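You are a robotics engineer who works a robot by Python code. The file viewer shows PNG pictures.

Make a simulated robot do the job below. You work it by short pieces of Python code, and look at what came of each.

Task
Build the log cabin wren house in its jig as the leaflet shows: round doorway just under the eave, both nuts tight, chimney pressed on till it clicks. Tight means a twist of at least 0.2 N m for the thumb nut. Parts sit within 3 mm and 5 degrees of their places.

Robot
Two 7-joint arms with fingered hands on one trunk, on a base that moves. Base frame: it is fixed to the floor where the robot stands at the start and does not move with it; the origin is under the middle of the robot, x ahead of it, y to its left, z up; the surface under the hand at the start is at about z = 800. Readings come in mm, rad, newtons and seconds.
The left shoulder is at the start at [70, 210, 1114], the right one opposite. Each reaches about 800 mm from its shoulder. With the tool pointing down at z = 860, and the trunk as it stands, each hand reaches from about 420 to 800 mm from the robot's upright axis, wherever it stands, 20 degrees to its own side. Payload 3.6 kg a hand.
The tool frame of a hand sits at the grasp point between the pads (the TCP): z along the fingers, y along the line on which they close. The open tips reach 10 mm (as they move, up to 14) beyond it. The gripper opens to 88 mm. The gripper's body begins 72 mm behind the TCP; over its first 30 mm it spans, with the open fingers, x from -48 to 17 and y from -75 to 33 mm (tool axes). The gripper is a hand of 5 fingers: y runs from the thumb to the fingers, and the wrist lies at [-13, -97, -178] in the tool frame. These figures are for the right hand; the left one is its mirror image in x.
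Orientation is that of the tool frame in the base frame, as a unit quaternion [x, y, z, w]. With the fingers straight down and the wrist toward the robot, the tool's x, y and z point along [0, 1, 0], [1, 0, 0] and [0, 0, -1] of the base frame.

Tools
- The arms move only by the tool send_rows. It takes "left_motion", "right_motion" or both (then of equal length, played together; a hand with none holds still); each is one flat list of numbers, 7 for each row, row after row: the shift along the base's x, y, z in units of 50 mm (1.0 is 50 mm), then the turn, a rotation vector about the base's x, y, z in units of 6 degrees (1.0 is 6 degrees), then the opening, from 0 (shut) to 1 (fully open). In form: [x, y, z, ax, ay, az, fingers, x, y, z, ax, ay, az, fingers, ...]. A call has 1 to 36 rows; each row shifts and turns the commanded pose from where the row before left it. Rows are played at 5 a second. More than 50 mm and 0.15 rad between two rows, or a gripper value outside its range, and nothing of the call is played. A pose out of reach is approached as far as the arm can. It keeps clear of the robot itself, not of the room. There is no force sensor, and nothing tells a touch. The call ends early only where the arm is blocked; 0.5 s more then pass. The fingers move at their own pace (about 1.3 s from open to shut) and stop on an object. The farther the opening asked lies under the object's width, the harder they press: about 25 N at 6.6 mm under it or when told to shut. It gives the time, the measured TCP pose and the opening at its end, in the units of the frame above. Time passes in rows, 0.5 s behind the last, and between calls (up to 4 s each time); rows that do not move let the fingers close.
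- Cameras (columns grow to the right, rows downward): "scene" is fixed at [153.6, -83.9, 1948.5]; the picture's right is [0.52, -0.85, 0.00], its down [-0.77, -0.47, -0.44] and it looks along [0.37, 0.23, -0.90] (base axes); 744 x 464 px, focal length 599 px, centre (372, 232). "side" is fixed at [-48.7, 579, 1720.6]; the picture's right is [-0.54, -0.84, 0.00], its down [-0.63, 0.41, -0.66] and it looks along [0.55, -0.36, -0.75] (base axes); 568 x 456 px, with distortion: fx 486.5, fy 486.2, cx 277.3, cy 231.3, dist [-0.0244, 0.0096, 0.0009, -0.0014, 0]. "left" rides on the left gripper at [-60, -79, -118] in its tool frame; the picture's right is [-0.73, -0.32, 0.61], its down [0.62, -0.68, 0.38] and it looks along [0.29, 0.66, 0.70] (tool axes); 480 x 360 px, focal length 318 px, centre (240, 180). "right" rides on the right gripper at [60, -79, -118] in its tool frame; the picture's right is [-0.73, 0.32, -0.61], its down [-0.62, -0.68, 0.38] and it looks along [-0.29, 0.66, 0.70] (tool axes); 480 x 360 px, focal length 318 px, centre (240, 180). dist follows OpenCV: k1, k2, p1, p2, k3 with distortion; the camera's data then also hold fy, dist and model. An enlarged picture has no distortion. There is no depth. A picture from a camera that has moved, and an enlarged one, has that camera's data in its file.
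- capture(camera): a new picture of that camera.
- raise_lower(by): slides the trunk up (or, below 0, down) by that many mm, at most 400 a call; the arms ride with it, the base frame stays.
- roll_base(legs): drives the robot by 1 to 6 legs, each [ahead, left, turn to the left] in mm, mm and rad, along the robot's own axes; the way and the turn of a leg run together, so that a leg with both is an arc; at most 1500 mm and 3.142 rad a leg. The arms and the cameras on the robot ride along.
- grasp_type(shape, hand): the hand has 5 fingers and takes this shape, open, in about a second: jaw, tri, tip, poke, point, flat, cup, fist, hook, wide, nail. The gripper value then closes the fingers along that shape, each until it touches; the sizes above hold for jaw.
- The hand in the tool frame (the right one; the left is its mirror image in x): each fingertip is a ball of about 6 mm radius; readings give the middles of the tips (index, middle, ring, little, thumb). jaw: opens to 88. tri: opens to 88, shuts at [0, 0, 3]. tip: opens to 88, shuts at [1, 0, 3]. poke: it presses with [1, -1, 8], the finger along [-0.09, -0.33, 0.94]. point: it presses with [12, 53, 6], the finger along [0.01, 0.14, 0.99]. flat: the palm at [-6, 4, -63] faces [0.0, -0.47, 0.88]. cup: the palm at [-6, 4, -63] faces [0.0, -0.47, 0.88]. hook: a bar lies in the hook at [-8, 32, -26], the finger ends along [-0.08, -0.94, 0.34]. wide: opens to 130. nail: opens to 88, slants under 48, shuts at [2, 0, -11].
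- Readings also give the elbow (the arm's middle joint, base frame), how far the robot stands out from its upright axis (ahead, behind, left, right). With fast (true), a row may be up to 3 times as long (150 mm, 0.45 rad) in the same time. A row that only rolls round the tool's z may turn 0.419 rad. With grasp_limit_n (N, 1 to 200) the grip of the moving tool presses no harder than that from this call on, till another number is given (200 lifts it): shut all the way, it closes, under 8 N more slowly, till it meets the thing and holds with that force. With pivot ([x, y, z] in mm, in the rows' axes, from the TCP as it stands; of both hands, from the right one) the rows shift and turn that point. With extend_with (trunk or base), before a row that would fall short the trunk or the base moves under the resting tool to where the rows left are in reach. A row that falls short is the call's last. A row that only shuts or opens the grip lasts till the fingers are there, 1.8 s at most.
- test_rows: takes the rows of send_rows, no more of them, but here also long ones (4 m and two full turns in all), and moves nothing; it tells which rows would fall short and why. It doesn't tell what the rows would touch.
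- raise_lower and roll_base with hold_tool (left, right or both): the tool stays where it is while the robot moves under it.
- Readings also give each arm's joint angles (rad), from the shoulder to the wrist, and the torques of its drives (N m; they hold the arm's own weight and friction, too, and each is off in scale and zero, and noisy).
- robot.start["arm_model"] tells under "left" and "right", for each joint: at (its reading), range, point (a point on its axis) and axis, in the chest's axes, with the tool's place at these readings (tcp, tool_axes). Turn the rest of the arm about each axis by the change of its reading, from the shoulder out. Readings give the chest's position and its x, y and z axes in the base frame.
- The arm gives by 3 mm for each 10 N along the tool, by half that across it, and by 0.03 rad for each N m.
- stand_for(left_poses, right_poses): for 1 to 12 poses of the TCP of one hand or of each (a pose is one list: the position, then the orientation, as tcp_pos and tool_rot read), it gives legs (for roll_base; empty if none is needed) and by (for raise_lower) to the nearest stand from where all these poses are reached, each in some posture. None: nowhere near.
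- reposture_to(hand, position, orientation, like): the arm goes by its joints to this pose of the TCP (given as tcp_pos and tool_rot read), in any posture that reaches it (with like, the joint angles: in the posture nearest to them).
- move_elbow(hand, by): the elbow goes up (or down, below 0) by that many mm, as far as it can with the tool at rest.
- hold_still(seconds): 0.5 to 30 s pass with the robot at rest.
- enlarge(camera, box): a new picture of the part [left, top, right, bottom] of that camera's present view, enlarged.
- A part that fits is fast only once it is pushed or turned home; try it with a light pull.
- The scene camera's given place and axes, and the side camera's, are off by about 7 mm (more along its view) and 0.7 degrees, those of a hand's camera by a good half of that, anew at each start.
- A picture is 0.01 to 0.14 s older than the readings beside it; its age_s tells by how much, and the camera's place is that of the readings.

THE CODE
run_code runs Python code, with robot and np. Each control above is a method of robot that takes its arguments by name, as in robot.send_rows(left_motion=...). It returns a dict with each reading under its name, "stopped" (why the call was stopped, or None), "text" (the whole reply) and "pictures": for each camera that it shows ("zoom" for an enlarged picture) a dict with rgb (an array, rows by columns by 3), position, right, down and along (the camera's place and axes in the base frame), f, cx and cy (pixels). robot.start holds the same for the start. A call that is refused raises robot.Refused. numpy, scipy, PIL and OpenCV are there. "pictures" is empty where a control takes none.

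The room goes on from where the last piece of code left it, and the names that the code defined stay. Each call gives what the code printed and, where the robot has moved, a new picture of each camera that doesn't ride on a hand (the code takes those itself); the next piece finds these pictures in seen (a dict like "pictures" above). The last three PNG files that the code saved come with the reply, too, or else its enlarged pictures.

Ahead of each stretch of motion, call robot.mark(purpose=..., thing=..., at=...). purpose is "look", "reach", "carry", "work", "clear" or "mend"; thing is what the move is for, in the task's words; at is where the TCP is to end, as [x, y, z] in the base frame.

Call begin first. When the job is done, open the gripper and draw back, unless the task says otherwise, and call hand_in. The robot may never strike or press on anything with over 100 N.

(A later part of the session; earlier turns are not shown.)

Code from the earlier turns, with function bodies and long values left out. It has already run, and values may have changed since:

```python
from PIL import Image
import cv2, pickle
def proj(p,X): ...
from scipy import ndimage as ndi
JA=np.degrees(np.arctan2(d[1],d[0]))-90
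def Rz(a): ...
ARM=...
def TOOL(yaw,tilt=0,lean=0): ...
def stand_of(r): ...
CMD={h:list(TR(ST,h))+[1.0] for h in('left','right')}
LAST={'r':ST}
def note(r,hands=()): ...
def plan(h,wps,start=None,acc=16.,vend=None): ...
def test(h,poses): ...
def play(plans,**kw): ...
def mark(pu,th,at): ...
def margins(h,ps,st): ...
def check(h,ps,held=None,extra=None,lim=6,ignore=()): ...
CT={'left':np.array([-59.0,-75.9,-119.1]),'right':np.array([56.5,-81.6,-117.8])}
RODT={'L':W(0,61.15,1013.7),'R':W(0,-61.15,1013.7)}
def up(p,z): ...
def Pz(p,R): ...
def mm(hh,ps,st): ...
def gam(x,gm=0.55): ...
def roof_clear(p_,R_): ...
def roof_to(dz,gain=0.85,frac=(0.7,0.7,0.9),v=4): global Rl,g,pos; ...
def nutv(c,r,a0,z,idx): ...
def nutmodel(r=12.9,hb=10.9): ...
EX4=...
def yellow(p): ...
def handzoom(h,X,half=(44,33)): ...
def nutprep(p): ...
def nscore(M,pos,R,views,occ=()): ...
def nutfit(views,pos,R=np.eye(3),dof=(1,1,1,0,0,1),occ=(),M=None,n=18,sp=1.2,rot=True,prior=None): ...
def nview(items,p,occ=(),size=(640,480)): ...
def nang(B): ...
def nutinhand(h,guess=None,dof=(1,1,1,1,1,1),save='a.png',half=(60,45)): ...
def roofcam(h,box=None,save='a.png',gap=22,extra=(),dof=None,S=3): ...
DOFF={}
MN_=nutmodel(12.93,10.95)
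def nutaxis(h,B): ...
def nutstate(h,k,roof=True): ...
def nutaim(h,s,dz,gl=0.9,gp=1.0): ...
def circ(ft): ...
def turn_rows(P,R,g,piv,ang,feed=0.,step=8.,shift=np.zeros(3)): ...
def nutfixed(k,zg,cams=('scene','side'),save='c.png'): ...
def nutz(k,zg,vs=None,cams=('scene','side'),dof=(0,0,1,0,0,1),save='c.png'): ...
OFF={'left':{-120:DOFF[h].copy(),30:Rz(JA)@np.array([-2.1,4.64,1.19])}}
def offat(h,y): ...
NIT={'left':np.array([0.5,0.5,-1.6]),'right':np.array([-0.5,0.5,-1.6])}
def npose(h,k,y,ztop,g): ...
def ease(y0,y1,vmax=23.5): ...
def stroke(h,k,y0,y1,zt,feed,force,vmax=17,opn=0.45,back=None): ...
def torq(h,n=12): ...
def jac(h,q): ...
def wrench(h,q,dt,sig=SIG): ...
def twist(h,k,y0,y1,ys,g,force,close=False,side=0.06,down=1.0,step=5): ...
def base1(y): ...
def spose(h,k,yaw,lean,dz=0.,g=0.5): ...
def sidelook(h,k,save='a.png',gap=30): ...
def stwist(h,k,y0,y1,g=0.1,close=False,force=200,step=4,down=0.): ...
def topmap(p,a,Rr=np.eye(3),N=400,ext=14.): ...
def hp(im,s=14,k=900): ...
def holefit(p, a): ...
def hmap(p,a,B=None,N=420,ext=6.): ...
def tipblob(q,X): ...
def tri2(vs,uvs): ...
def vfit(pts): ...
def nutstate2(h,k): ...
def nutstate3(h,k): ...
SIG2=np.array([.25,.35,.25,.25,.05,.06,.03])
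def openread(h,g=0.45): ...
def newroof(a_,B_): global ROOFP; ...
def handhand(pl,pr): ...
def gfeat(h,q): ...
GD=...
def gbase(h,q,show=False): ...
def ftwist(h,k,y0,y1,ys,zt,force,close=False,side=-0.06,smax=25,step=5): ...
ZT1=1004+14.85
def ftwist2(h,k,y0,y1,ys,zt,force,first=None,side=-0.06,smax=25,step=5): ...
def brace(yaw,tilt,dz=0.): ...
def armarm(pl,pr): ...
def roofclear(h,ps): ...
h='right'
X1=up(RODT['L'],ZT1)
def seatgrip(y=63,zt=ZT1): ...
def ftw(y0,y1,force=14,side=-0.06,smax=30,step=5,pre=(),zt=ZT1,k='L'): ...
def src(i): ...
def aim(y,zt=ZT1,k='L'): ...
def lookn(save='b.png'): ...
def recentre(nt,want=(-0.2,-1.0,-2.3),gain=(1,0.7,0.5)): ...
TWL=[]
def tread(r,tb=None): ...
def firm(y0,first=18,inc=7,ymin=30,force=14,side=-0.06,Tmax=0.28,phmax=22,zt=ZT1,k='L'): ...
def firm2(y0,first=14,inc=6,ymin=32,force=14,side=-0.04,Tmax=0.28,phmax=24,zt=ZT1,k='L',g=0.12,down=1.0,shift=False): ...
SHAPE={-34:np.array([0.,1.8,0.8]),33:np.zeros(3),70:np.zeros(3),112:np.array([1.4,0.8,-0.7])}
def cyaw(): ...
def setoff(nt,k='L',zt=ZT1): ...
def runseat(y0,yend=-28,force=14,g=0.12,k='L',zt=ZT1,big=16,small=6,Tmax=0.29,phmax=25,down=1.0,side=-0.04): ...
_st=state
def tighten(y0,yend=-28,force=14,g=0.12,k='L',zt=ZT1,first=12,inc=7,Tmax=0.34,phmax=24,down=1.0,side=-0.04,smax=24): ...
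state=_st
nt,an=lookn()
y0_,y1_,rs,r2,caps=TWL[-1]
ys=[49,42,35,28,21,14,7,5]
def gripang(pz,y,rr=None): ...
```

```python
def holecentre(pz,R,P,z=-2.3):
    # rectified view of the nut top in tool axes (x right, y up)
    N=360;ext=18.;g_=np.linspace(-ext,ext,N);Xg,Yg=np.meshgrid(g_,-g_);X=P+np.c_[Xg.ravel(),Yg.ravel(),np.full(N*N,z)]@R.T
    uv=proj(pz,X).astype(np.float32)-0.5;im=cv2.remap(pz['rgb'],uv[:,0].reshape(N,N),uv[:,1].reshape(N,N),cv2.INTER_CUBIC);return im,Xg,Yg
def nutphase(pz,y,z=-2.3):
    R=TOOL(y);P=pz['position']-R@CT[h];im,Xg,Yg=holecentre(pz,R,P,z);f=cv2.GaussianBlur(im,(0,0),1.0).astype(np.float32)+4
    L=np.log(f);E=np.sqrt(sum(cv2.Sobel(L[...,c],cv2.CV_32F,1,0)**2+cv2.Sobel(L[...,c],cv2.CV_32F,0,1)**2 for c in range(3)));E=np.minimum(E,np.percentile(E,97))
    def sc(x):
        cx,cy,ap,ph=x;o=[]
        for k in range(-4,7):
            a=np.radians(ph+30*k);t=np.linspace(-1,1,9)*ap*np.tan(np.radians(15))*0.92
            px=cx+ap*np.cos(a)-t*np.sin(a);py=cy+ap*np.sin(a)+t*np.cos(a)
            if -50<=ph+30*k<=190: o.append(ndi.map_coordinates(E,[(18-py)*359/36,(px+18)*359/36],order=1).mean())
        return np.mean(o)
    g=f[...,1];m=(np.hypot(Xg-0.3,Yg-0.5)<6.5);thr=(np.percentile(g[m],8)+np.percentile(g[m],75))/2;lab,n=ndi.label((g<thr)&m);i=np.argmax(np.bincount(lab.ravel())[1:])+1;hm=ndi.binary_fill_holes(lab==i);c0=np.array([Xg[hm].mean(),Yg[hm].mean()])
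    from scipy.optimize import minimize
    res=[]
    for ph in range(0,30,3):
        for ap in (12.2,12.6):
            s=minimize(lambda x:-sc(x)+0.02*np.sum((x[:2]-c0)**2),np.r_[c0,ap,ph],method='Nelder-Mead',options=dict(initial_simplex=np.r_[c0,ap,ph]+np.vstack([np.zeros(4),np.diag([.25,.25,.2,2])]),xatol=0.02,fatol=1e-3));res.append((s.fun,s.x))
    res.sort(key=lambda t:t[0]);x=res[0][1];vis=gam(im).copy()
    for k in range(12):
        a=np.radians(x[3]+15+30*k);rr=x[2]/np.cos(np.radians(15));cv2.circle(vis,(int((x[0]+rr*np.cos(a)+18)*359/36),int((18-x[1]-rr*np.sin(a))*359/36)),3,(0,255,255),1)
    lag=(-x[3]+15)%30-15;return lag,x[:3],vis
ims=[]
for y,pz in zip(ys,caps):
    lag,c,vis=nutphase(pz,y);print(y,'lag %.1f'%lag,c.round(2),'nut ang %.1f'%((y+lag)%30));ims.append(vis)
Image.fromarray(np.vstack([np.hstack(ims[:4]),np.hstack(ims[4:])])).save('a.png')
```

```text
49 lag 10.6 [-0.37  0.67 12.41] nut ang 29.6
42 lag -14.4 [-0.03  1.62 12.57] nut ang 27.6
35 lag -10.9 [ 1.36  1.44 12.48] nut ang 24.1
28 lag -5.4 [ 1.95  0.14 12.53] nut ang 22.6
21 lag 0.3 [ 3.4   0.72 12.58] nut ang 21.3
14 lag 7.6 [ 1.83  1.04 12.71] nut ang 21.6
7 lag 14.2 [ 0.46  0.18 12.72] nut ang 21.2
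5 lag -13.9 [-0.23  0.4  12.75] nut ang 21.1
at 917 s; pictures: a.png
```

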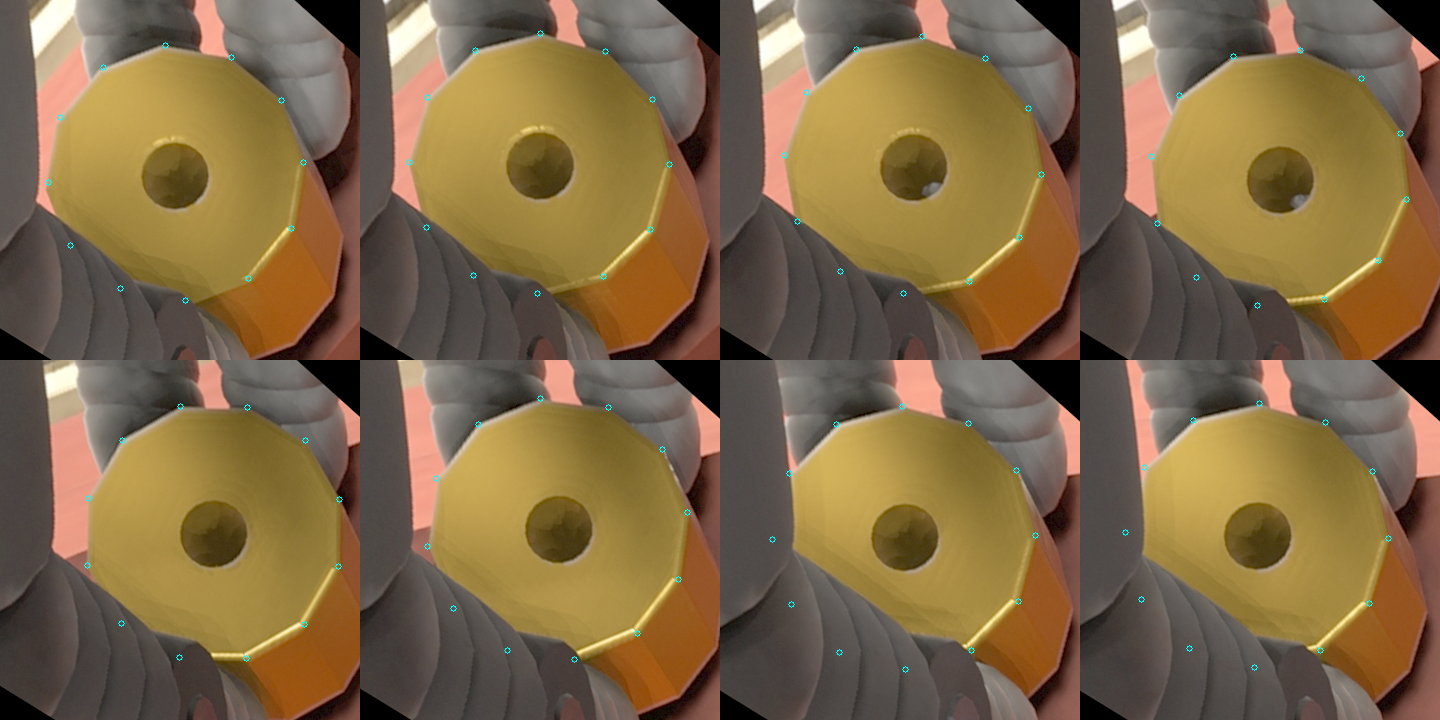

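```python
def series():
    y0_,y1_,rs,r2,caps=TWL[-1];ims=[]
    for r_,pz in zip(rs,caps):
        y=pz['yaw'];lag,c,vis=nutphase(pz,y);print('  yaw %.0f'%y,c.round(2),'nut ang %.1f'%((y+lag)%30));ims.append(vis)
    ims+=[ims[0]*0]*(-len(ims)%4);Image.fromarray(np.vstack([np.hstack(ims[i:i+4]) for i in range(0,len(ims),4)])).save('a.png')
_hz=handzoom
def handzoom(h,X,half=(44,33)):
    p=_hz(h,X,half);p['yaw']=np.degrees(np.arctan2(CMD[h][1][1,1],CMD[h][1][0,1]))-JA;return p
def state(h,r=None): pass
ye=tighten(54,yend=26,force=19,first=16,inc=6,Tmax=0.40,side=-0.06,smax=28,down=1.2,phmax=26)
state=_st;state(h)
series()
nt,an=lookn()
```

```text
yaw 38   tips [[8.2, 12.4, 4.0], [-8.0, 8.4, 3.0], [-2.8, -12.3, 2.0]] c [2.7 0.1] R 13.5 thumb 24 deg gap 9.7 F [ 3.4 -1.8 -0.5] T -0.00 tau [ 9.56 -0.9   8.67 -1.09  0.1   0.78 -0.04]
paired:
   tips [[8.2, 12.4, 4.0], [-8.0, 8.4, 3.0], [-2.8, -12.3, 2.0]] c [2.7 0.1] R 13.5 thumb 24 deg gap 9.7 F [ 3.7 -1.5 -0. ] T 0.00 tau [ 9.56 -0.9   8.67 -1.09  0.1   0.78 -0.04]
right t 921.8 tcpJ [   1.9   57.3 1017.6] err [0.5 2.  1.8] rot [-0.08  0.31  0.45] gap 38.9 q [ 1.94  0.28 -2.    1.72  1.36 -0.75  0.95] marg 0.57 elbowJ [-169. -274. 1289.] chest z 1189.1
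  yaw 38 [ 3.32 -0.43 12.5 ] nut ang 22.0
roof seen off by [-1.11 -5.41  0.4 ] rot [ 0.02  0.41 -0.68] {'n': [481], 'med': 0.056, 'scores': [379, 378, 378, 378]}
nut in tool: by roof [ 1.68 -1.25 -3.44] direct [ 2.57 -0.96 -3.44] ang 21.4 [91, 90, 90, 90]
at 922 s; pictures: scene, side, a.png, b.png
```

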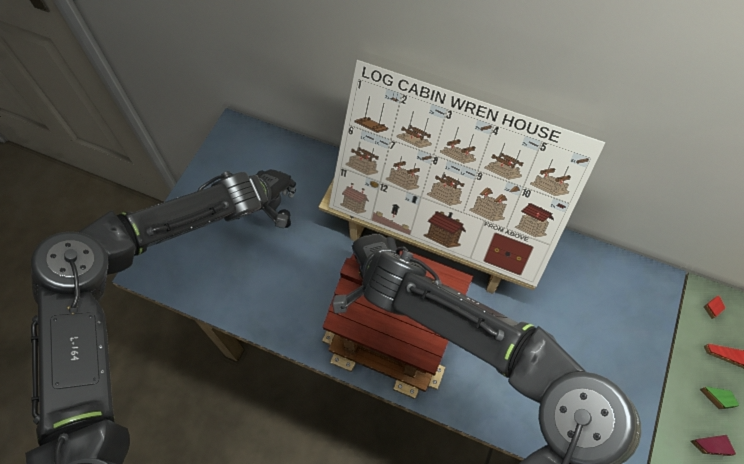

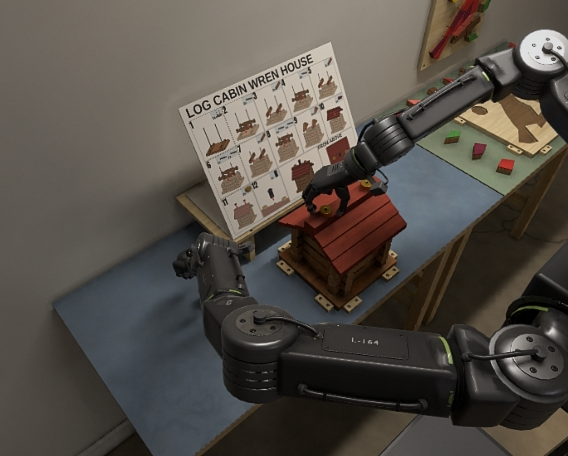

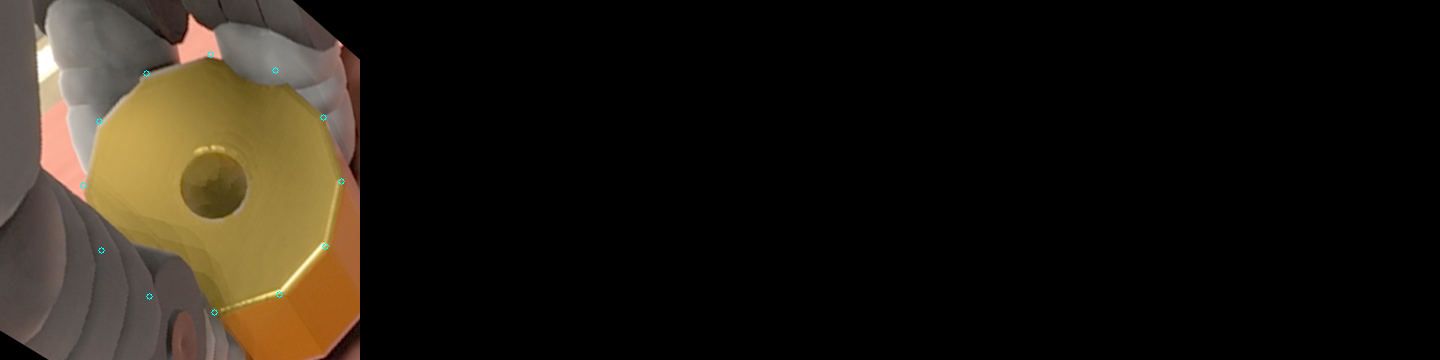

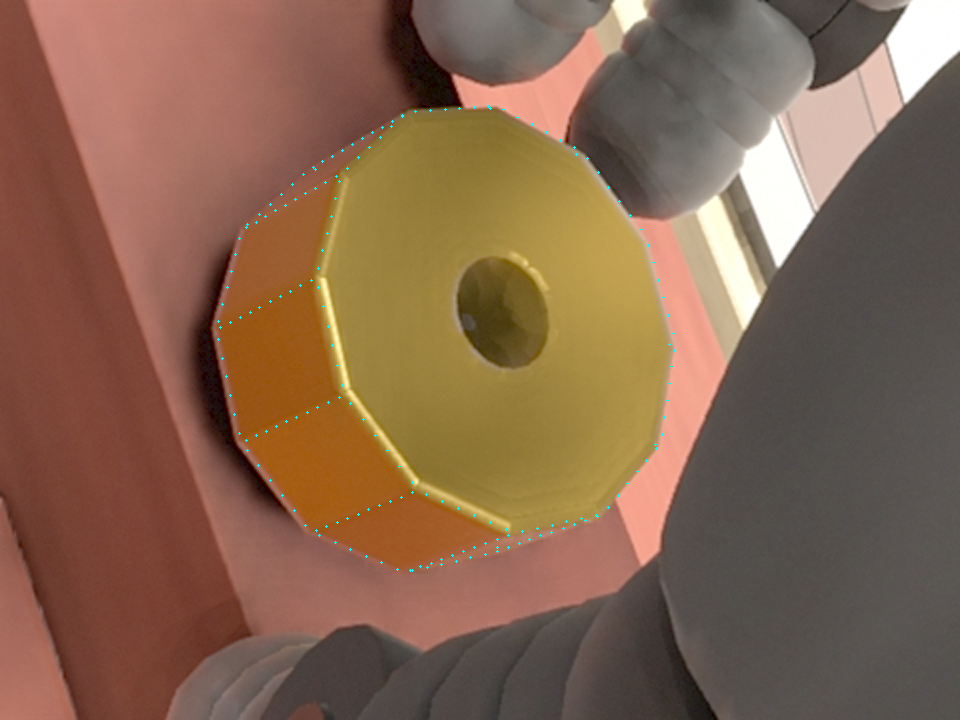

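```python
def tread(r,tb=None):
    t=np.array(r[h+'_joint torques']);q=r[h+'_joint angles'];ft=np.array(r[h+'_fingertips']);c=circ(ft)
    w,sd,res=wrench(h,q,t-(gbase(h,q) if tb is None else tb),SIG2);T0=w[5]-(c[0]*w[1]-c[1]*w[0])/1000;T_=T0+0.014*w[0]+0.019*w[1]
    ph=np.degrees(np.arctan2(-(ft[4,0]-c[0]),-(ft[4,1]-c[1])));Rr=np.linalg.norm(ft[0,:2]-c)
    print('   tips',ft[[0,1,4]].tolist(),'c',c.round(1),'R %.1f'%Rr,'thumb %.0f'%ph,'gap',r[h+'_finger_gap'],'F',w[:3].round(1),'Traw %.2f T %.2f'%(T0,T_));return T_,ph,Rr
NIT['right']=np.array([-0.1,-0.2,-2.0]);setoff(nt+[-0.3,0,0.3])
r=aim(54);tf=np.array(r['right_joint torques']);nt,an=lookn(save=None)
setoff(nt+[-0.3,0,0]);P,R,_=npose(h,'L',54,ZT1,0.45)
def state(h,r=None): pass
mark('work','thumb nut',P);r=play({h:[(P,R,0.45),(P,R,0.12)]},grasp_limit_n=10);print(10,end='');T_,ph,Rr=tread(r,tf);FOK=10
for f_ in (14,17,20,23):
    if Rr<14.4: break
    r=play({h:[(P,R,0.12)]*2},grasp_limit_n=f_);print(f_,end='');T_,ph,Rr=tread(r,tf);FOK=f_
if Rr<14.4: r=play({h:[(P,R,0.45)]},grasp_limit_n=14);print('opened')
else:
    r=note(robot.hold_still(seconds=0.5));tread(r,tf)
    pz=handzoom(h,CMD[h][0]+CMD[h][1]@np.array([0,-1,2.]),(60,45));lag,c,vis=nutphase(pz,54);print(lag,c);Image.fromarray(vis).save('a.png')
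state=_st
```

```text
OFF [-0.42 -4.75  0.13]
right t 922.9 tcpJ [  -0.4   57.1 1019.4] err [0.4 0.4 2.4] rot [-0.36  0.02  0.66] gap 39.3 q [ 1.88  0.32 -1.94  1.66  1.57 -0.69  0.45] marg 0.63 elbowJ [-166. -289. 1269.] chest z 1189.1
roof seen off by [-0.72 -5.11  1.26] rot [ 0.01  0.36 -0.53] {'n': [495], 'med': 0.068, 'scores': [386, 385, 385, 385]}
nut in tool: by roof [-0.59 -0.27 -3.15] direct [ 0.33  0.26 -3.15] ang 19.1 [86, 84, 84, 84]
OFF [-0.25 -4.3   1.27]
10   tips [[7.2, 15.2, 3.2], [-7.4, 15.9, 3.4], [-0.4, -18.1, 1.6]] c [-0.9 -0.5] R 17.6 thumb -2 gap 20.4 F [-0.4 -2.1 -1.6] Traw -0.01 T -0.06
14   tips [[7.2, 15.2, 3.2], [-7.7, 15.9, 2.7], [-0.2, -15.7, 2.1]] c [-0.9  0.8] R 16.5 thumb -3 gap 21.0 F [-0.6 -0.9 -1.2] Traw -0.00 T -0.03
17   tips [[7.2, 15.2, 3.2], [-7.7, 15.9, 2.7], [-0.2, -15.7, 2.1]] c [-0.9  0.8] R 16.5 thumb -3 gap 19.5 F [-0.6 -1.3 -1.4] Traw -0.01 T -0.05
20   tips [[7.2, 15.2, 3.2], [-8.0, 15.9, 2.9], [-0.2, -15.7, 2.1]] c [-1.1  0.8] R 16.6 thumb -3 gap 19.6 F [-0.9 -1.  -1. ] Traw -0.04 T -0.07
23   tips [[8.4, 14.1, 3.2], [-8.0, 15.9, 2.9], [-0.2, -15.7, 2.1]] c [-1.4  0.8] R 16.5 thumb -4 gap 19.4 F [-1.  0. -1.] Traw 0.02 T 0.01
   tips [[8.4, 14.1, 3.2], [-8.0, 15.9, 2.9], [-0.2, -15.7, 2.1]] c [-1.4  0.8] R 16.5 thumb -4 gap 19.0 F [-0.8 -0.  -0.9] Traw -0.02 T -0.03
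-2.7899836774771334 [-1.024 -0.104 12.554]
at 927 s; pictures: scene, side, a.png
```

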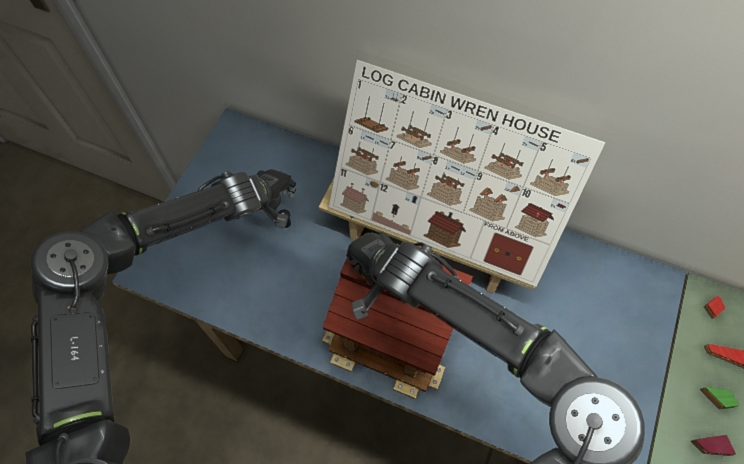

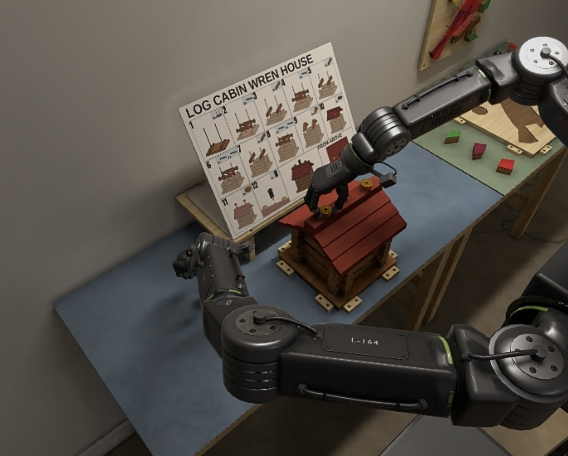

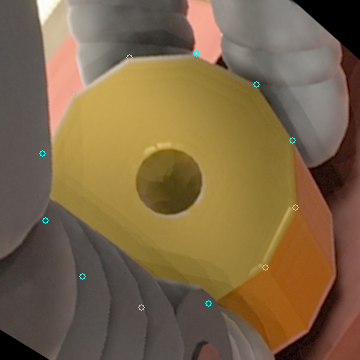

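```python
def twist_held(y0,steps,force=23,g=0.12,k='L',zt=ZT1,side=-0.03,rate=8,lagmax=21,a0=None):
    def pz_(y):
        P,R,_=npose(h,k,y,zt,g);return (P+side*(y0-y)*R[:,0],R,g)
    caps=[];rs=[];y=y0
    for d in steps:
        ps=[pz_(yy) for yy in ease(y,y-d,rate)];mark('work','thumb nut',ps[-1][0]);r=play({h:ps},grasp_limit_n=force);y-=d
        rs.append(r);print('  yaw %.0f'%y,end='');T_,ph,Rr=tread(r);caps.append(handzoom(h,CMD[h][0]+CMD[h][1]@np.array([0,-1,2.]),(60,45)))
        if r['stopped'] or T_>=0.36 or ph>=22 or Rr<15: break
    r2=play({h:[(CMD[h][0],CMD[h][1],0.45)]},grasp_limit_n=force);GD[h].append((r2[h+'_joint angles'],r2[h+'_joint torques']))
    print('paired:');tread(r,np.array(r2[h+'_joint torques']));TWL.append((y0,y,rs,r2,caps));return y
def state(h,r=None): pass
ye=twist_held(54,[18,6])
state=_st;state(h);series();nt,an=lookn()
```

```text
yaw 36   tips [[7.9, 13.5, 2.7], [-6.5, 15.8, 2.9], [-3.6, -14.8, 2.1]] c [-1.5  0.8] R 15.8 thumb 8 gap 16.5 F [-5.8 -0.1 -2.5] Traw 0.17 T 0.09
  yaw 30   tips [[9.5, 12.0, 2.9], [-6.0, 16.2, 2.9], [-4.0, -15.7, 1.3]] c [-2.   0.4] R 16.3 thumb 7 gap 16.6 F [-5.9 -2.7 -1.7] Traw 0.33 T 0.20
paired:
   tips [[9.5, 12.0, 2.9], [-6.0, 16.2, 2.9], [-4.0, -15.7, 1.3]] c [-2.   0.4] R 16.3 thumb 7 gap 16.6 F [-5.8 -2.4 -1.1] Traw 0.32 T 0.20
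right t 931.0 tcpJ [  -0.9   58.2 1019. ] err [-0.8  1.6  0.8] rot [-0.03  0.16  0.44] gap 40.2 q [ 1.99  0.24 -2.03  1.74  1.3  -0.81  1.17] marg 0.53 elbowJ [-172. -264. 1302.] chest z 1186.4
  yaw 36 [-1.98  0.26 12.34] nut ang 21.1
  yaw 30 [-1.37  1.76 12.48] nut ang 19.8
roof seen off by [ 0.83 -4.95  1.8 ] rot [ 0.06  0.36 -0.71] {'n': [508], 'med': 0.046, 'scores': [417, 417, 417, 417]}
nut in tool: by roof [-0.97  1.09 -2.56] direct [-0.12  1.19 -2.56] ang 17.3 [95, 95, 94, 94]
at 931 s; pictures: scene, side, a.png, b.png
```

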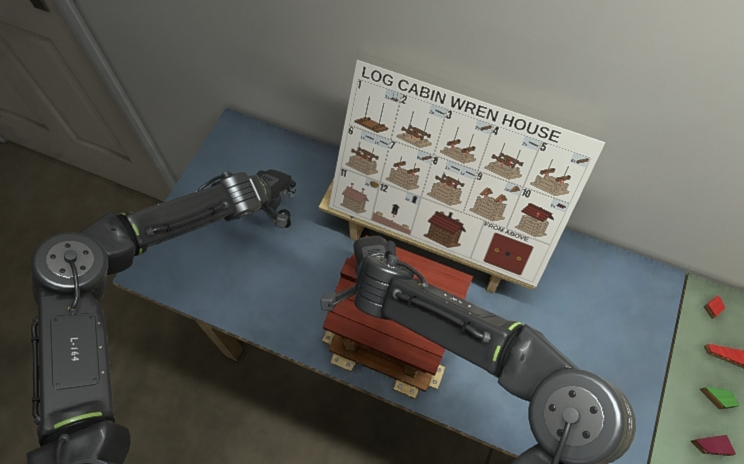

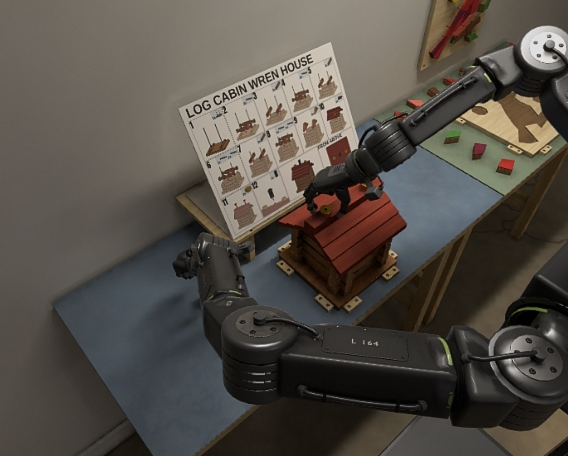

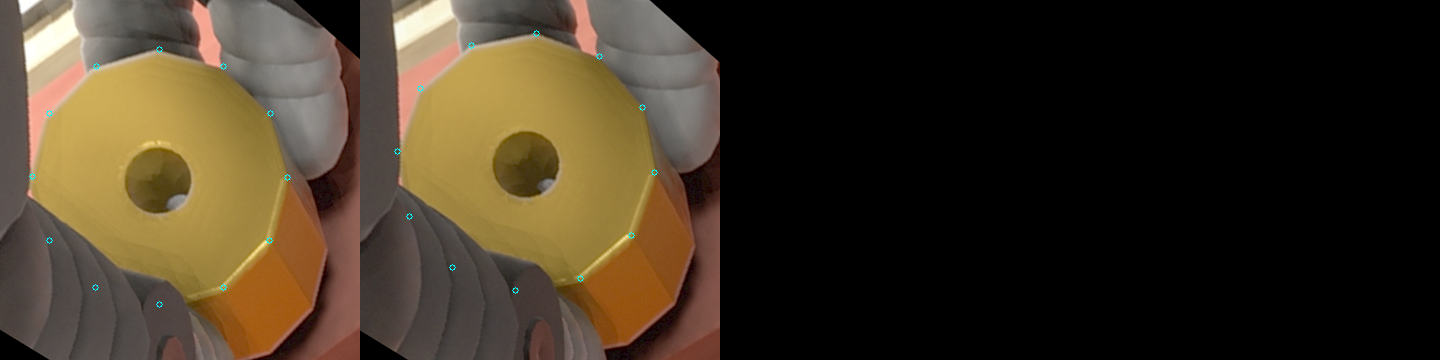

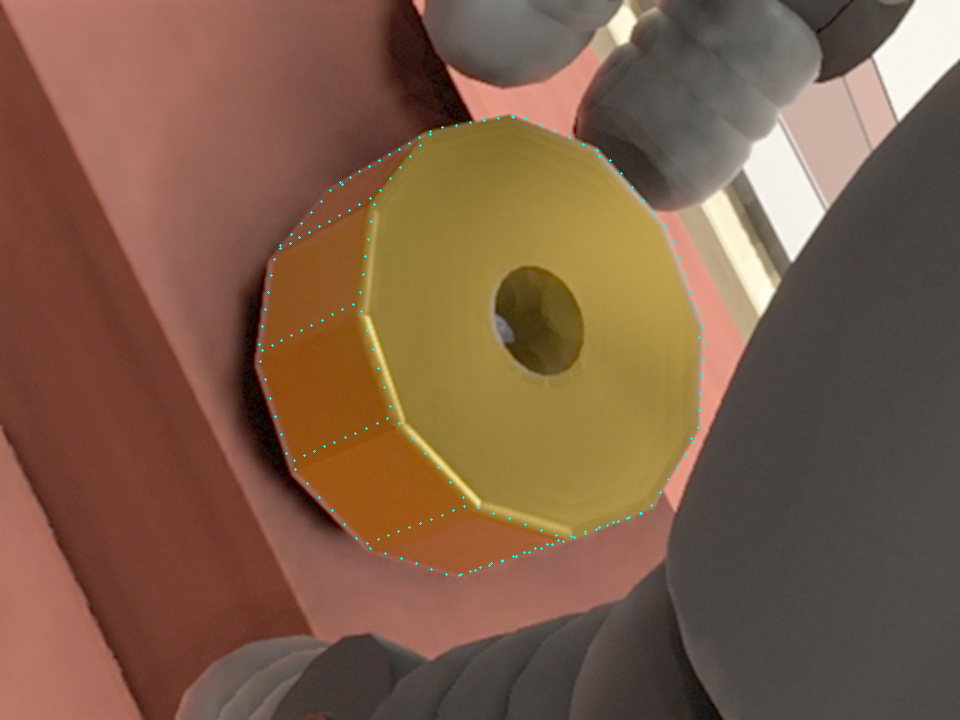

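```python
def grip_firm(y0,k='L',zt=ZT1,force=25,g=0.1,wind=True):
    if wind:
        ps=[npose(h,k,y,zt,0.45) for y in ease(cyaw(),y0,16)];mark('reach','thumb nut',ps[-1][0]);r=play({h:ps},grasp_limit_n=14);GD[h].append((r[h+'_joint angles'],r[h+'_joint torques']))
    tf=np.array(LAST['r'][h+'_joint torques'])
    pz=handzoom(h,CMD[h][0]+CMD[h][1]@np.array([0,-1,2.]),(60,45));lag,c,vis=nutphase(pz,y0);print('open: phase %.1f'%lag,'centre',c.round(2),'ang %.1f'%((y0+lag)%30))
    d=CMD[h][1]@np.r_[(c[:2]-[0.2,0.1])*0.8,0];OFF[h]={yy:v+d for yy,v in OFF[h].items()}
    P,R,_=npose(h,k,y0,zt,0.45);mark('work','thumb nut',P);r=play({h:[(P,R,0.45),(P,R,g)]},grasp_limit_n=14);T_,ph,Rr=tread(r,tf)
    if Rr>15.3: r=play({h:[(P,R,g)]*3},grasp_limit_n=force);T_,ph,Rr=tread(r,tf)
    if Rr<=15.0: play({h:[(P,R,0.45)]});print('opened');return False
    return True
setoff(nt+[-0.3,-0.6,0.0])
def state(h,r=None): pass
if grip_firm(52):
    ye=twist_held(52,[21,5,5,5],force=25,g=0.1,side=-0.01);series()
state=_st;state(h);nt,an=lookn()
```

```text
OFF [ 0.96 -4.74  1.87]
open: phase -2.0 centre [-0.25 -0.57 12.55] ang 20.0
   tips [[7.3, 14.2, 3.4], [-8.4, 15.4, 3.4], [-0.1, -15.8, 2.1]] c [-1.6  0.5] R 16.4 thumb -5 gap 21.0 F [-1.4 -1.2 -0.2] Traw -0.07 T -0.12
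   tips [[8.3, 14.7, 2.8], [-7.0, 15.8, 3.5], [1.0, -16.4, 1.6]] c [-0.4  0.3] R 16.8 thumb -5 gap 18.0 F [-1.3 -1.8  0.1] Traw -0.09 T -0.14
  yaw 31   tips [[7.1, 14.1, 3.0], [-3.7, 15.9, 3.1], [-3.8, -14.7, 1.9]] c [-0.7  0.6] R 15.6 thumb 11 gap 16.1 F [-7.2 -1.9 -1.5] Traw 0.24 T 0.11
  yaw 26   tips [[7.1, 14.1, 3.0], [-1.5, 16.1, 3.4], [-3.1, -15.1, 1.9]] c [-0.6  0.4] R 15.7 thumb 9 gap 15.0 F [-5.1 -3.8 -0.7] Traw 0.21 T 0.06
  yaw 21   tips [[9.9, 16.5, 3.3], [-9.7, 10.5, 1.2], [1.8, -14.4, 2.4]] c [3.7 1.6] R 16.1 thumb 7 gap 14.9 F [ 7.5  2.9 -1.3] Traw 0.06 T 0.22
  yaw 16   tips [[8.9, 15.9, 3.2], [-7.7, 10.5, 1.9], [0.7, -14.1, 1.1]] c [4.6 1. ] R 15.6 thumb 14 gap 15.0 F [ 7.   0.9 -1.9] Traw 0.01 T 0.13
paired:
   tips [[8.9, 15.9, 3.2], [-7.7, 10.5, 1.9], [0.7, -14.1, 1.1]] c [4.6 1. ] R 15.6 thumb 14 gap 15.0 F [ 7.3  0.8 -1.7] Traw 0.02 T 0.14
  yaw 31 [-0.2   1.24 12.43] nut ang 20.3
  yaw 26 [ 0.84  0.6  12.53] nut ang 19.3
  yaw 21 [ 4.6  0.8 12.5] nut ang 14.9
  yaw 16 [ 4.62  1.21 12.55] nut ang 15.0
right t 941.1 tcpJ [   1.4   56.6 1018.9] err [0.5 0.6 0. ] rot [-0.24 -0.1   0.53] gap 39.6 q [ 2.02  0.17 -2.06  1.74  1.26 -0.94  1.46] marg 0.47 elbowJ [-176. -243. 1312.] chest z 1187.4
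roof seen off by [-0.26 -3.87  2.41] rot [ 0.13  0.35 -1.09] {'n': [563], 'med': 0.066, 'scores': [455, 455, 455, 454]}
nut in tool: by roof [ 1.33  0.12 -2.52] direct [ 2.11  0.04 -2.52] ang 15.0 [81, 80, 80, 80]
at 941 s; pictures: scene, side, a.png, b.png
```

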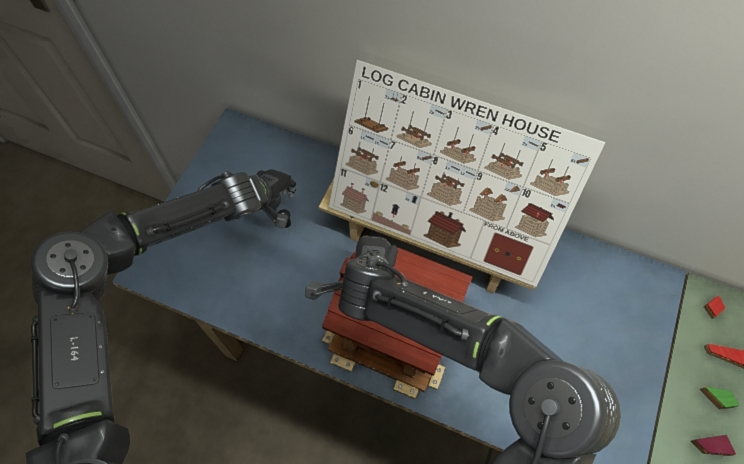

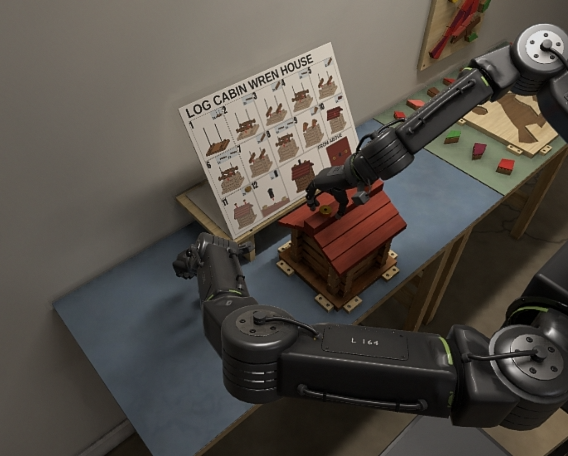

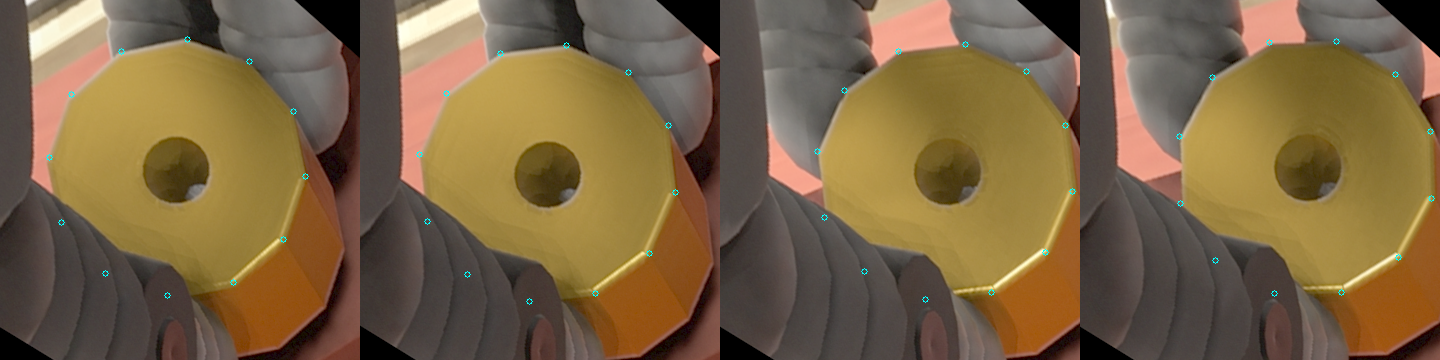

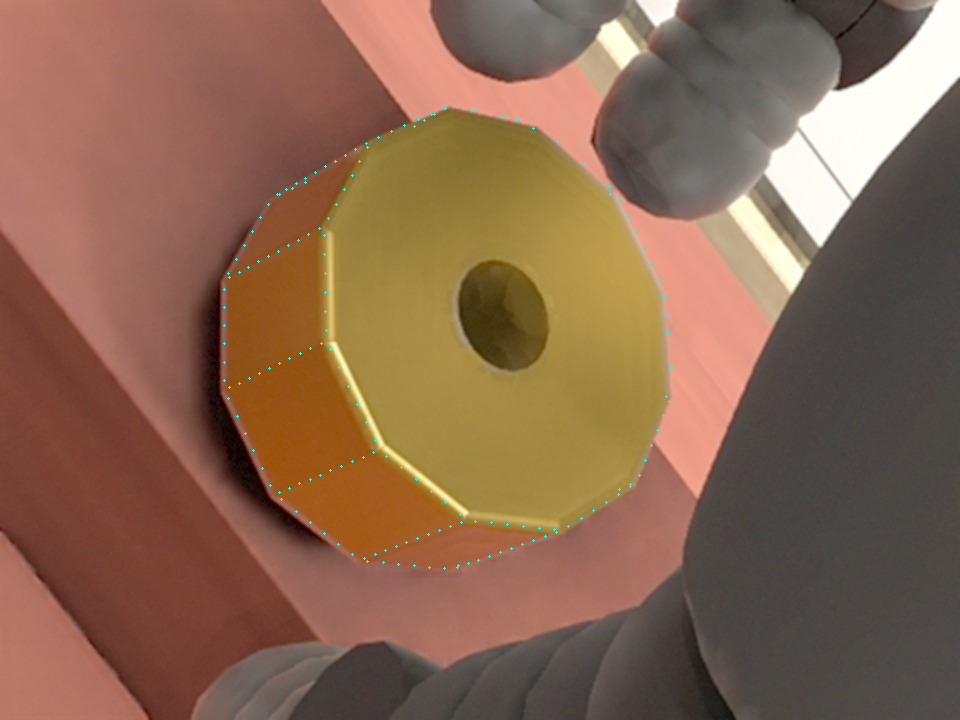

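```python
st=stand_of(LAST['r'])
for hh,k in(('right','L'),('right','R'),('left','L')):
    print(hh,k,'yaw:  ',' '.join('%5d'%y for y in range(-120,151,15)))
    for lean in(-75,-60,-45,-30,45,60,75):
        print('   lean %4d   '%lean,' '.join('%5.2f'%max(-1,mm(hh,[Pz(up(RODT[k],1015),TOOL(y,0,lean))],st)) for y in range(-120,151,15)))
print(ARM['right']['rng']);print(jac('right',LAST['r']['right_joint angles']).round(3))
```

```text
right L yaw:    -120  -105   -90   -75   -60   -45   -30   -15     0    15    30    45    60    75    90   105   120   135   150
   lean  -75    -1.00 -1.00 -1.00 -1.00 -1.00 -1.00 -1.00 -1.00 -0.38 -0.25 -0.16 -0.06  0.04  0.18  0.44  0.47  0.58  0.76  0.42
   lean  -60    -1.00 -1.00 -1.00 -1.00 -1.00 -1.00 -1.00 -0.41 -0.24 -0.15 -0.01  0.10  0.21  0.32  0.47  0.51  0.63  0.80  0.51
   lean  -45    -1.00 -1.00 -1.00 -1.00 -1.00 -1.00 -1.00 -0.24 -0.12  0.02  0.11  0.27  0.39  0.52  0.56  0.62  0.74  0.67  0.41
   lean  -30    -1.00 -1.00 -1.00 -1.00 -1.00 -0.36 -0.18 -0.06  0.06  0.17  0.28  0.42  0.49  0.64  0.70  0.76  0.74  0.48  0.28
   lean   45    -0.36 -0.22 -0.08  0.01  0.15  0.16  0.16  0.42  0.58  0.70  0.86  0.64  0.35  0.05 -1.00 -1.00 -1.00 -1.00 -1.00
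   lean   60    -0.41 -0.27 -0.15 -0.03  0.07  0.15  0.22  0.47  0.57  0.74  0.81  0.49  0.21 -1.00 -1.00 -1.00 -1.00 -1.00 -1.00
   lean   75    -0.51 -0.35 -0.26 -0.17 -0.07 -0.02  0.33  0.49  0.61  0.80  0.68  0.40  0.04 -1.00 -1.00 -1.00 -1.00 -1.00 -1.00
right R yaw:    -120  -105   -90   -75   -60   -45   -30   -15     0    15    30    45    60    75    90   105   120   135   150
   lean  -75    -1.00 -1.00 -1.00 -1.00 -1.00 -1.00 -0.52 -0.31 -0.15 -0.11 -0.05 -0.02  0.03  0.25  0.27  0.36  0.52  0.53  0.26
   lean  -60    -1.00 -1.00 -1.00 -1.00 -1.00 -0.57 -0.32 -0.12 -0.04  0.06  0.10  0.12  0.18  0.26  0.30  0.40  0.55  0.61  0.33
   lean  -45    -1.00 -1.00 -1.00 -1.00 -0.52 -0.29 -0.11  0.02  0.08  0.13  0.17  0.26  0.35  0.34  0.39  0.50  0.64  0.53  0.31
   lean  -30    -1.00 -0.71 -0.54 -0.37 -0.19 -0.07  0.01  0.12  0.20  0.26  0.31  0.38  0.44  0.47  0.54  0.66  0.58  0.40  0.20
   lean   45    -0.06  0.02  0.06  0.10  0.11  0.08  0.27  0.35  0.47  0.63  0.73  0.49  0.25 -0.01 -0.36 -1.00 -1.00 -1.00 -1.00
   lean   60    -0.15 -0.07  0.03  0.01  0.01  0.09  0.26  0.35  0.50  0.69  0.60  0.35  0.08 -0.30 -1.00 -1.00 -1.00 -1.00 -1.00
   lean   75    -0.28 -0.14 -0.08 -0.10 -0.13  0.20  0.29  0.39  0.56  0.77  0.52  0.22 -0.10 -1.00 -1.00 -1.00 -1.00 -1.00 -1.00
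left L yaw:    -120  -105   -90   -75   -60   -45   -30   -15     0    15    30    45    60    75    90   105   120   135   150
   lean  -75    -1.00 -1.00 -1.00 -1.00 -0.11  0.21  0.50  0.77  0.56  0.39  0.28  0.22 -0.14 -0.11 -0.07 -0.13 -0.27 -0.45 -0.68
   lean  -60    -1.00 -1.00 -1.00 -0.30  0.07  0.34  0.59  0.69  0.49  0.34  0.25  0.10  0.01  0.00  0.03 -0.05 -0.13 -0.32 -0.55
   lean  -45    -1.00 -1.00 -0.35 -0.02  0.24  0.47  0.72  0.62  0.46  0.34  0.28  0.09  0.11  0.09  0.06  0.03 -0.07 -0.24 -0.44
   lean  -30    -0.53 -0.24 -0.00  0.20  0.41  0.61  0.72  0.57  0.46  0.39  0.31  0.16 -0.03 -0.06  0.01  0.01 -0.09 -0.20 -0.37
   lean   45     0.64  0.49  0.38  0.33  0.33  0.27  0.17  0.13  0.09  0.02 -0.12 -0.26 -0.48 -1.00 -1.00 -1.00 -1.00 -1.00 -1.00
   lean   60     0.55  0.39  0.29  0.25  0.18  0.11  0.10  0.05 -0.03 -0.10 -0.30 -0.53 -1.00 -1.00 -1.00 -1.00 -1.00 -1.00 -1.00
   lean   75     0.52  0.36  0.26  0.23  0.04 -0.03 -0.04 -0.09 -0.14 -0.30 -0.50 -1.00 -1.00 -1.00 -1.00 -1.00 -1.00 -1.00 -1.00
[[-1.152  2.967]
 [-0.401  2.566]
 [-2.566  2.566]
 [ 0.035  2.513]
 [-2.862  2.862]
 [-1.414  1.414]
 [-3.002  3.002]]
[[-0.051  0.163 -0.452 -0.959 -0.283  0.005]
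 [-0.39   0.139 -0.115 -0.118  0.416  0.902]
 [ 0.353  0.014 -0.318 -0.415  0.805 -0.425]
 [ 0.157 -0.35   0.17   0.525 -0.17  -0.834]
 [ 0.036 -0.137  0.072  0.802  0.427  0.417]
 [ 0.199  0.012 -0.021 -0.111  0.794 -0.598]
 [ 0.03   0.01  -0.008  0.     0.602  0.799]]
at 941 s; pictures: none, as the robot has not moved
```

```python
LN=-68;PSI=108
def sp(k,psi,dz=0.,g=0.5,zt=None):
    R=TOOL(psi,0,LN);return (up(RODT[k],(zt or ZT1)-6.0+dz)+SOR-R@SCR,R,g)
SOR=Rz(JA)@np.array([1.0,-4.5,1.0]);SCR=np.array([0.8,0,2.8])
P,R,g_=CMD[h];tg=sp('L',PSI,28)
ps=plan(h,[dict(p=P+[0,0,24],R=TOOL(24),v=20,b=10),dict(p=tg[0]+[0,0,4],R=TOOL(80,0,-22),g=0.7,b=3),dict(p=tg[0],R=tg[1],g=1.0)])
print(len(ps),test(h,ps),margins(h,ps,st),roofclear(h,ps));print(check(h,ps,extra=EX4))
low=[sp('L',y,0,0.3) for y in (PSI,PSI-10,PSI-22)]
print(roofclear(h,low),margins(h,low,st),test(h,ps+[sp('L',PSI,14),sp('L',PSI,0)]+[sp('L',y) for y in range(PSI-6,PSI-25,-6)]))
print([roofclear(h,[sp('R',y,0,0.3)]) for y in (PSI,PSI-22)],margins(h,[sp('R',y,0,0.3) for y in (PSI+15,PSI,PSI-22)],st))
```

```text
19 every row is in reach 0.50/125/j3 0.50/125/j3 0.50/125/j3 0.51/118/j6 0.55/118/j6 0.60/118/j3 0.59/118/j3 0.61/110/j6 0.66/110/j6 0.69/110/j3 0.69/110/j3 0.66/102/j4 0.60/95/j4 0.55/88/j4 0.50/72/j4 0.48/58/j4 0.46/50/j4 0.46/50/j4 0.46/50/j4 {'flange': 65, 'palm': 44, 'cam': 71, 'brk': 80, 'thumb': 7, 'fing': 6, 'ring': 33}
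19 rows; every row is in reach ; near {'rodL': (17, 'fing'), 'ridge': (13, 'thumb'), 'roof1': (33, 'fing'), 'peg': (20, 'thumb')} margin 0.46
True
{'flange': 49, 'palm': 36, 'cam': 48, 'brk': 58, 'thumb': 3, 'fing': -3, 'ring': 23} 0.49/50/j4 0.44/50/j4 0.38/118/j6 every row is in reach
[{'flange': 57, 'palm': 42, 'cam': 69, 'brk': 73, 'thumb': 3, 'fing': -3, 'ring': 37}, {'flange': 73, 'palm': 38, 'cam': 66, 'brk': 75, 'thumb': 3, 'fing': -3, 'ring': 37}] 0.56/58/j4 0.39/50/j4 0.25/50/j4
at 941 s; pictures: scene, side
```

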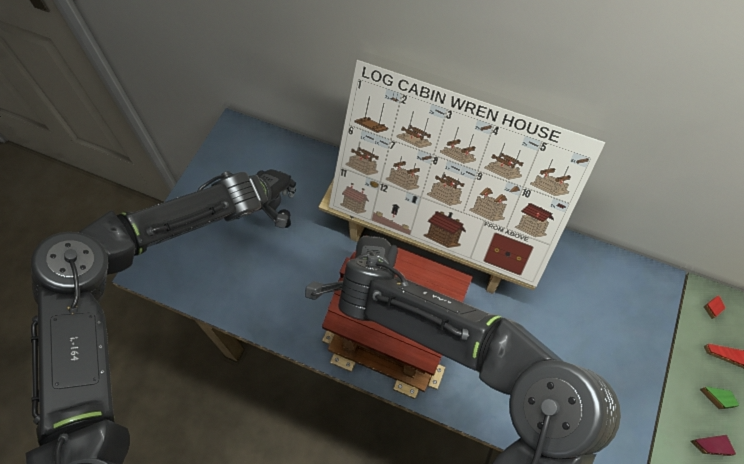

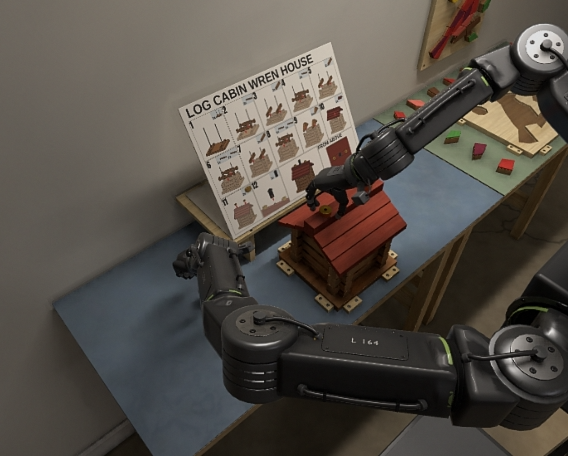

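```python
mark('reach','thumb nut',sp('L',PSI,0)[0]);r=play({h:ps},grasp_limit_n=14)
if not r['stopped']:
    r=note(robot.grasp_type(shape='tip',hand='right'));CMD[h][2]=1.0;print(r['right_fingertips'],r['right_finger_gap'],r['right_joint torques'])
    p=robot.capture(camera=h)['pictures'][h];Image.fromarray(gam(p['rgb'])).resize((960,720),Image.BICUBIC).save('b.png')
    DOFF[h]=SOR.copy();T,Rr,pp=roofcam(h,box=[0,60,400,360],gap=88,extra=[(MN_,X1+DOFF[h],Rz(JA+15))])
```

```text
right t 945.4 tcpJ [   0.    56.3 1044.3] err [1.6 0.3 0.7] rot [-0.43 -0.    0.11] gap 82.1 q [ 1.65  0.59 -1.86  2.06  0.13 -0.46  0.17] marg 0.45 elbowJ [-189. -363. 1199.] chest z 1186.6
[[1.5, 48.5, 2.0], [-7.1, -2.8, -37.4], [-20.4, -6.5, -46.8], [-30.0, -6.3, -51.4], [0.5, -49.4, 1.3]] 77.0 [8.58, -0.97, 8.95, -0.08, -0.35, 0.02, -0.11]
roof seen off by [ 0.79 -4.72  1.29] rot [ 0.01 -0.1  -1.18] {'n': [392], 'med': 0.025, 'scores': [326, 326, 326, 326]}
at 948 s; pictures: scene, side, b.png, a.png
```

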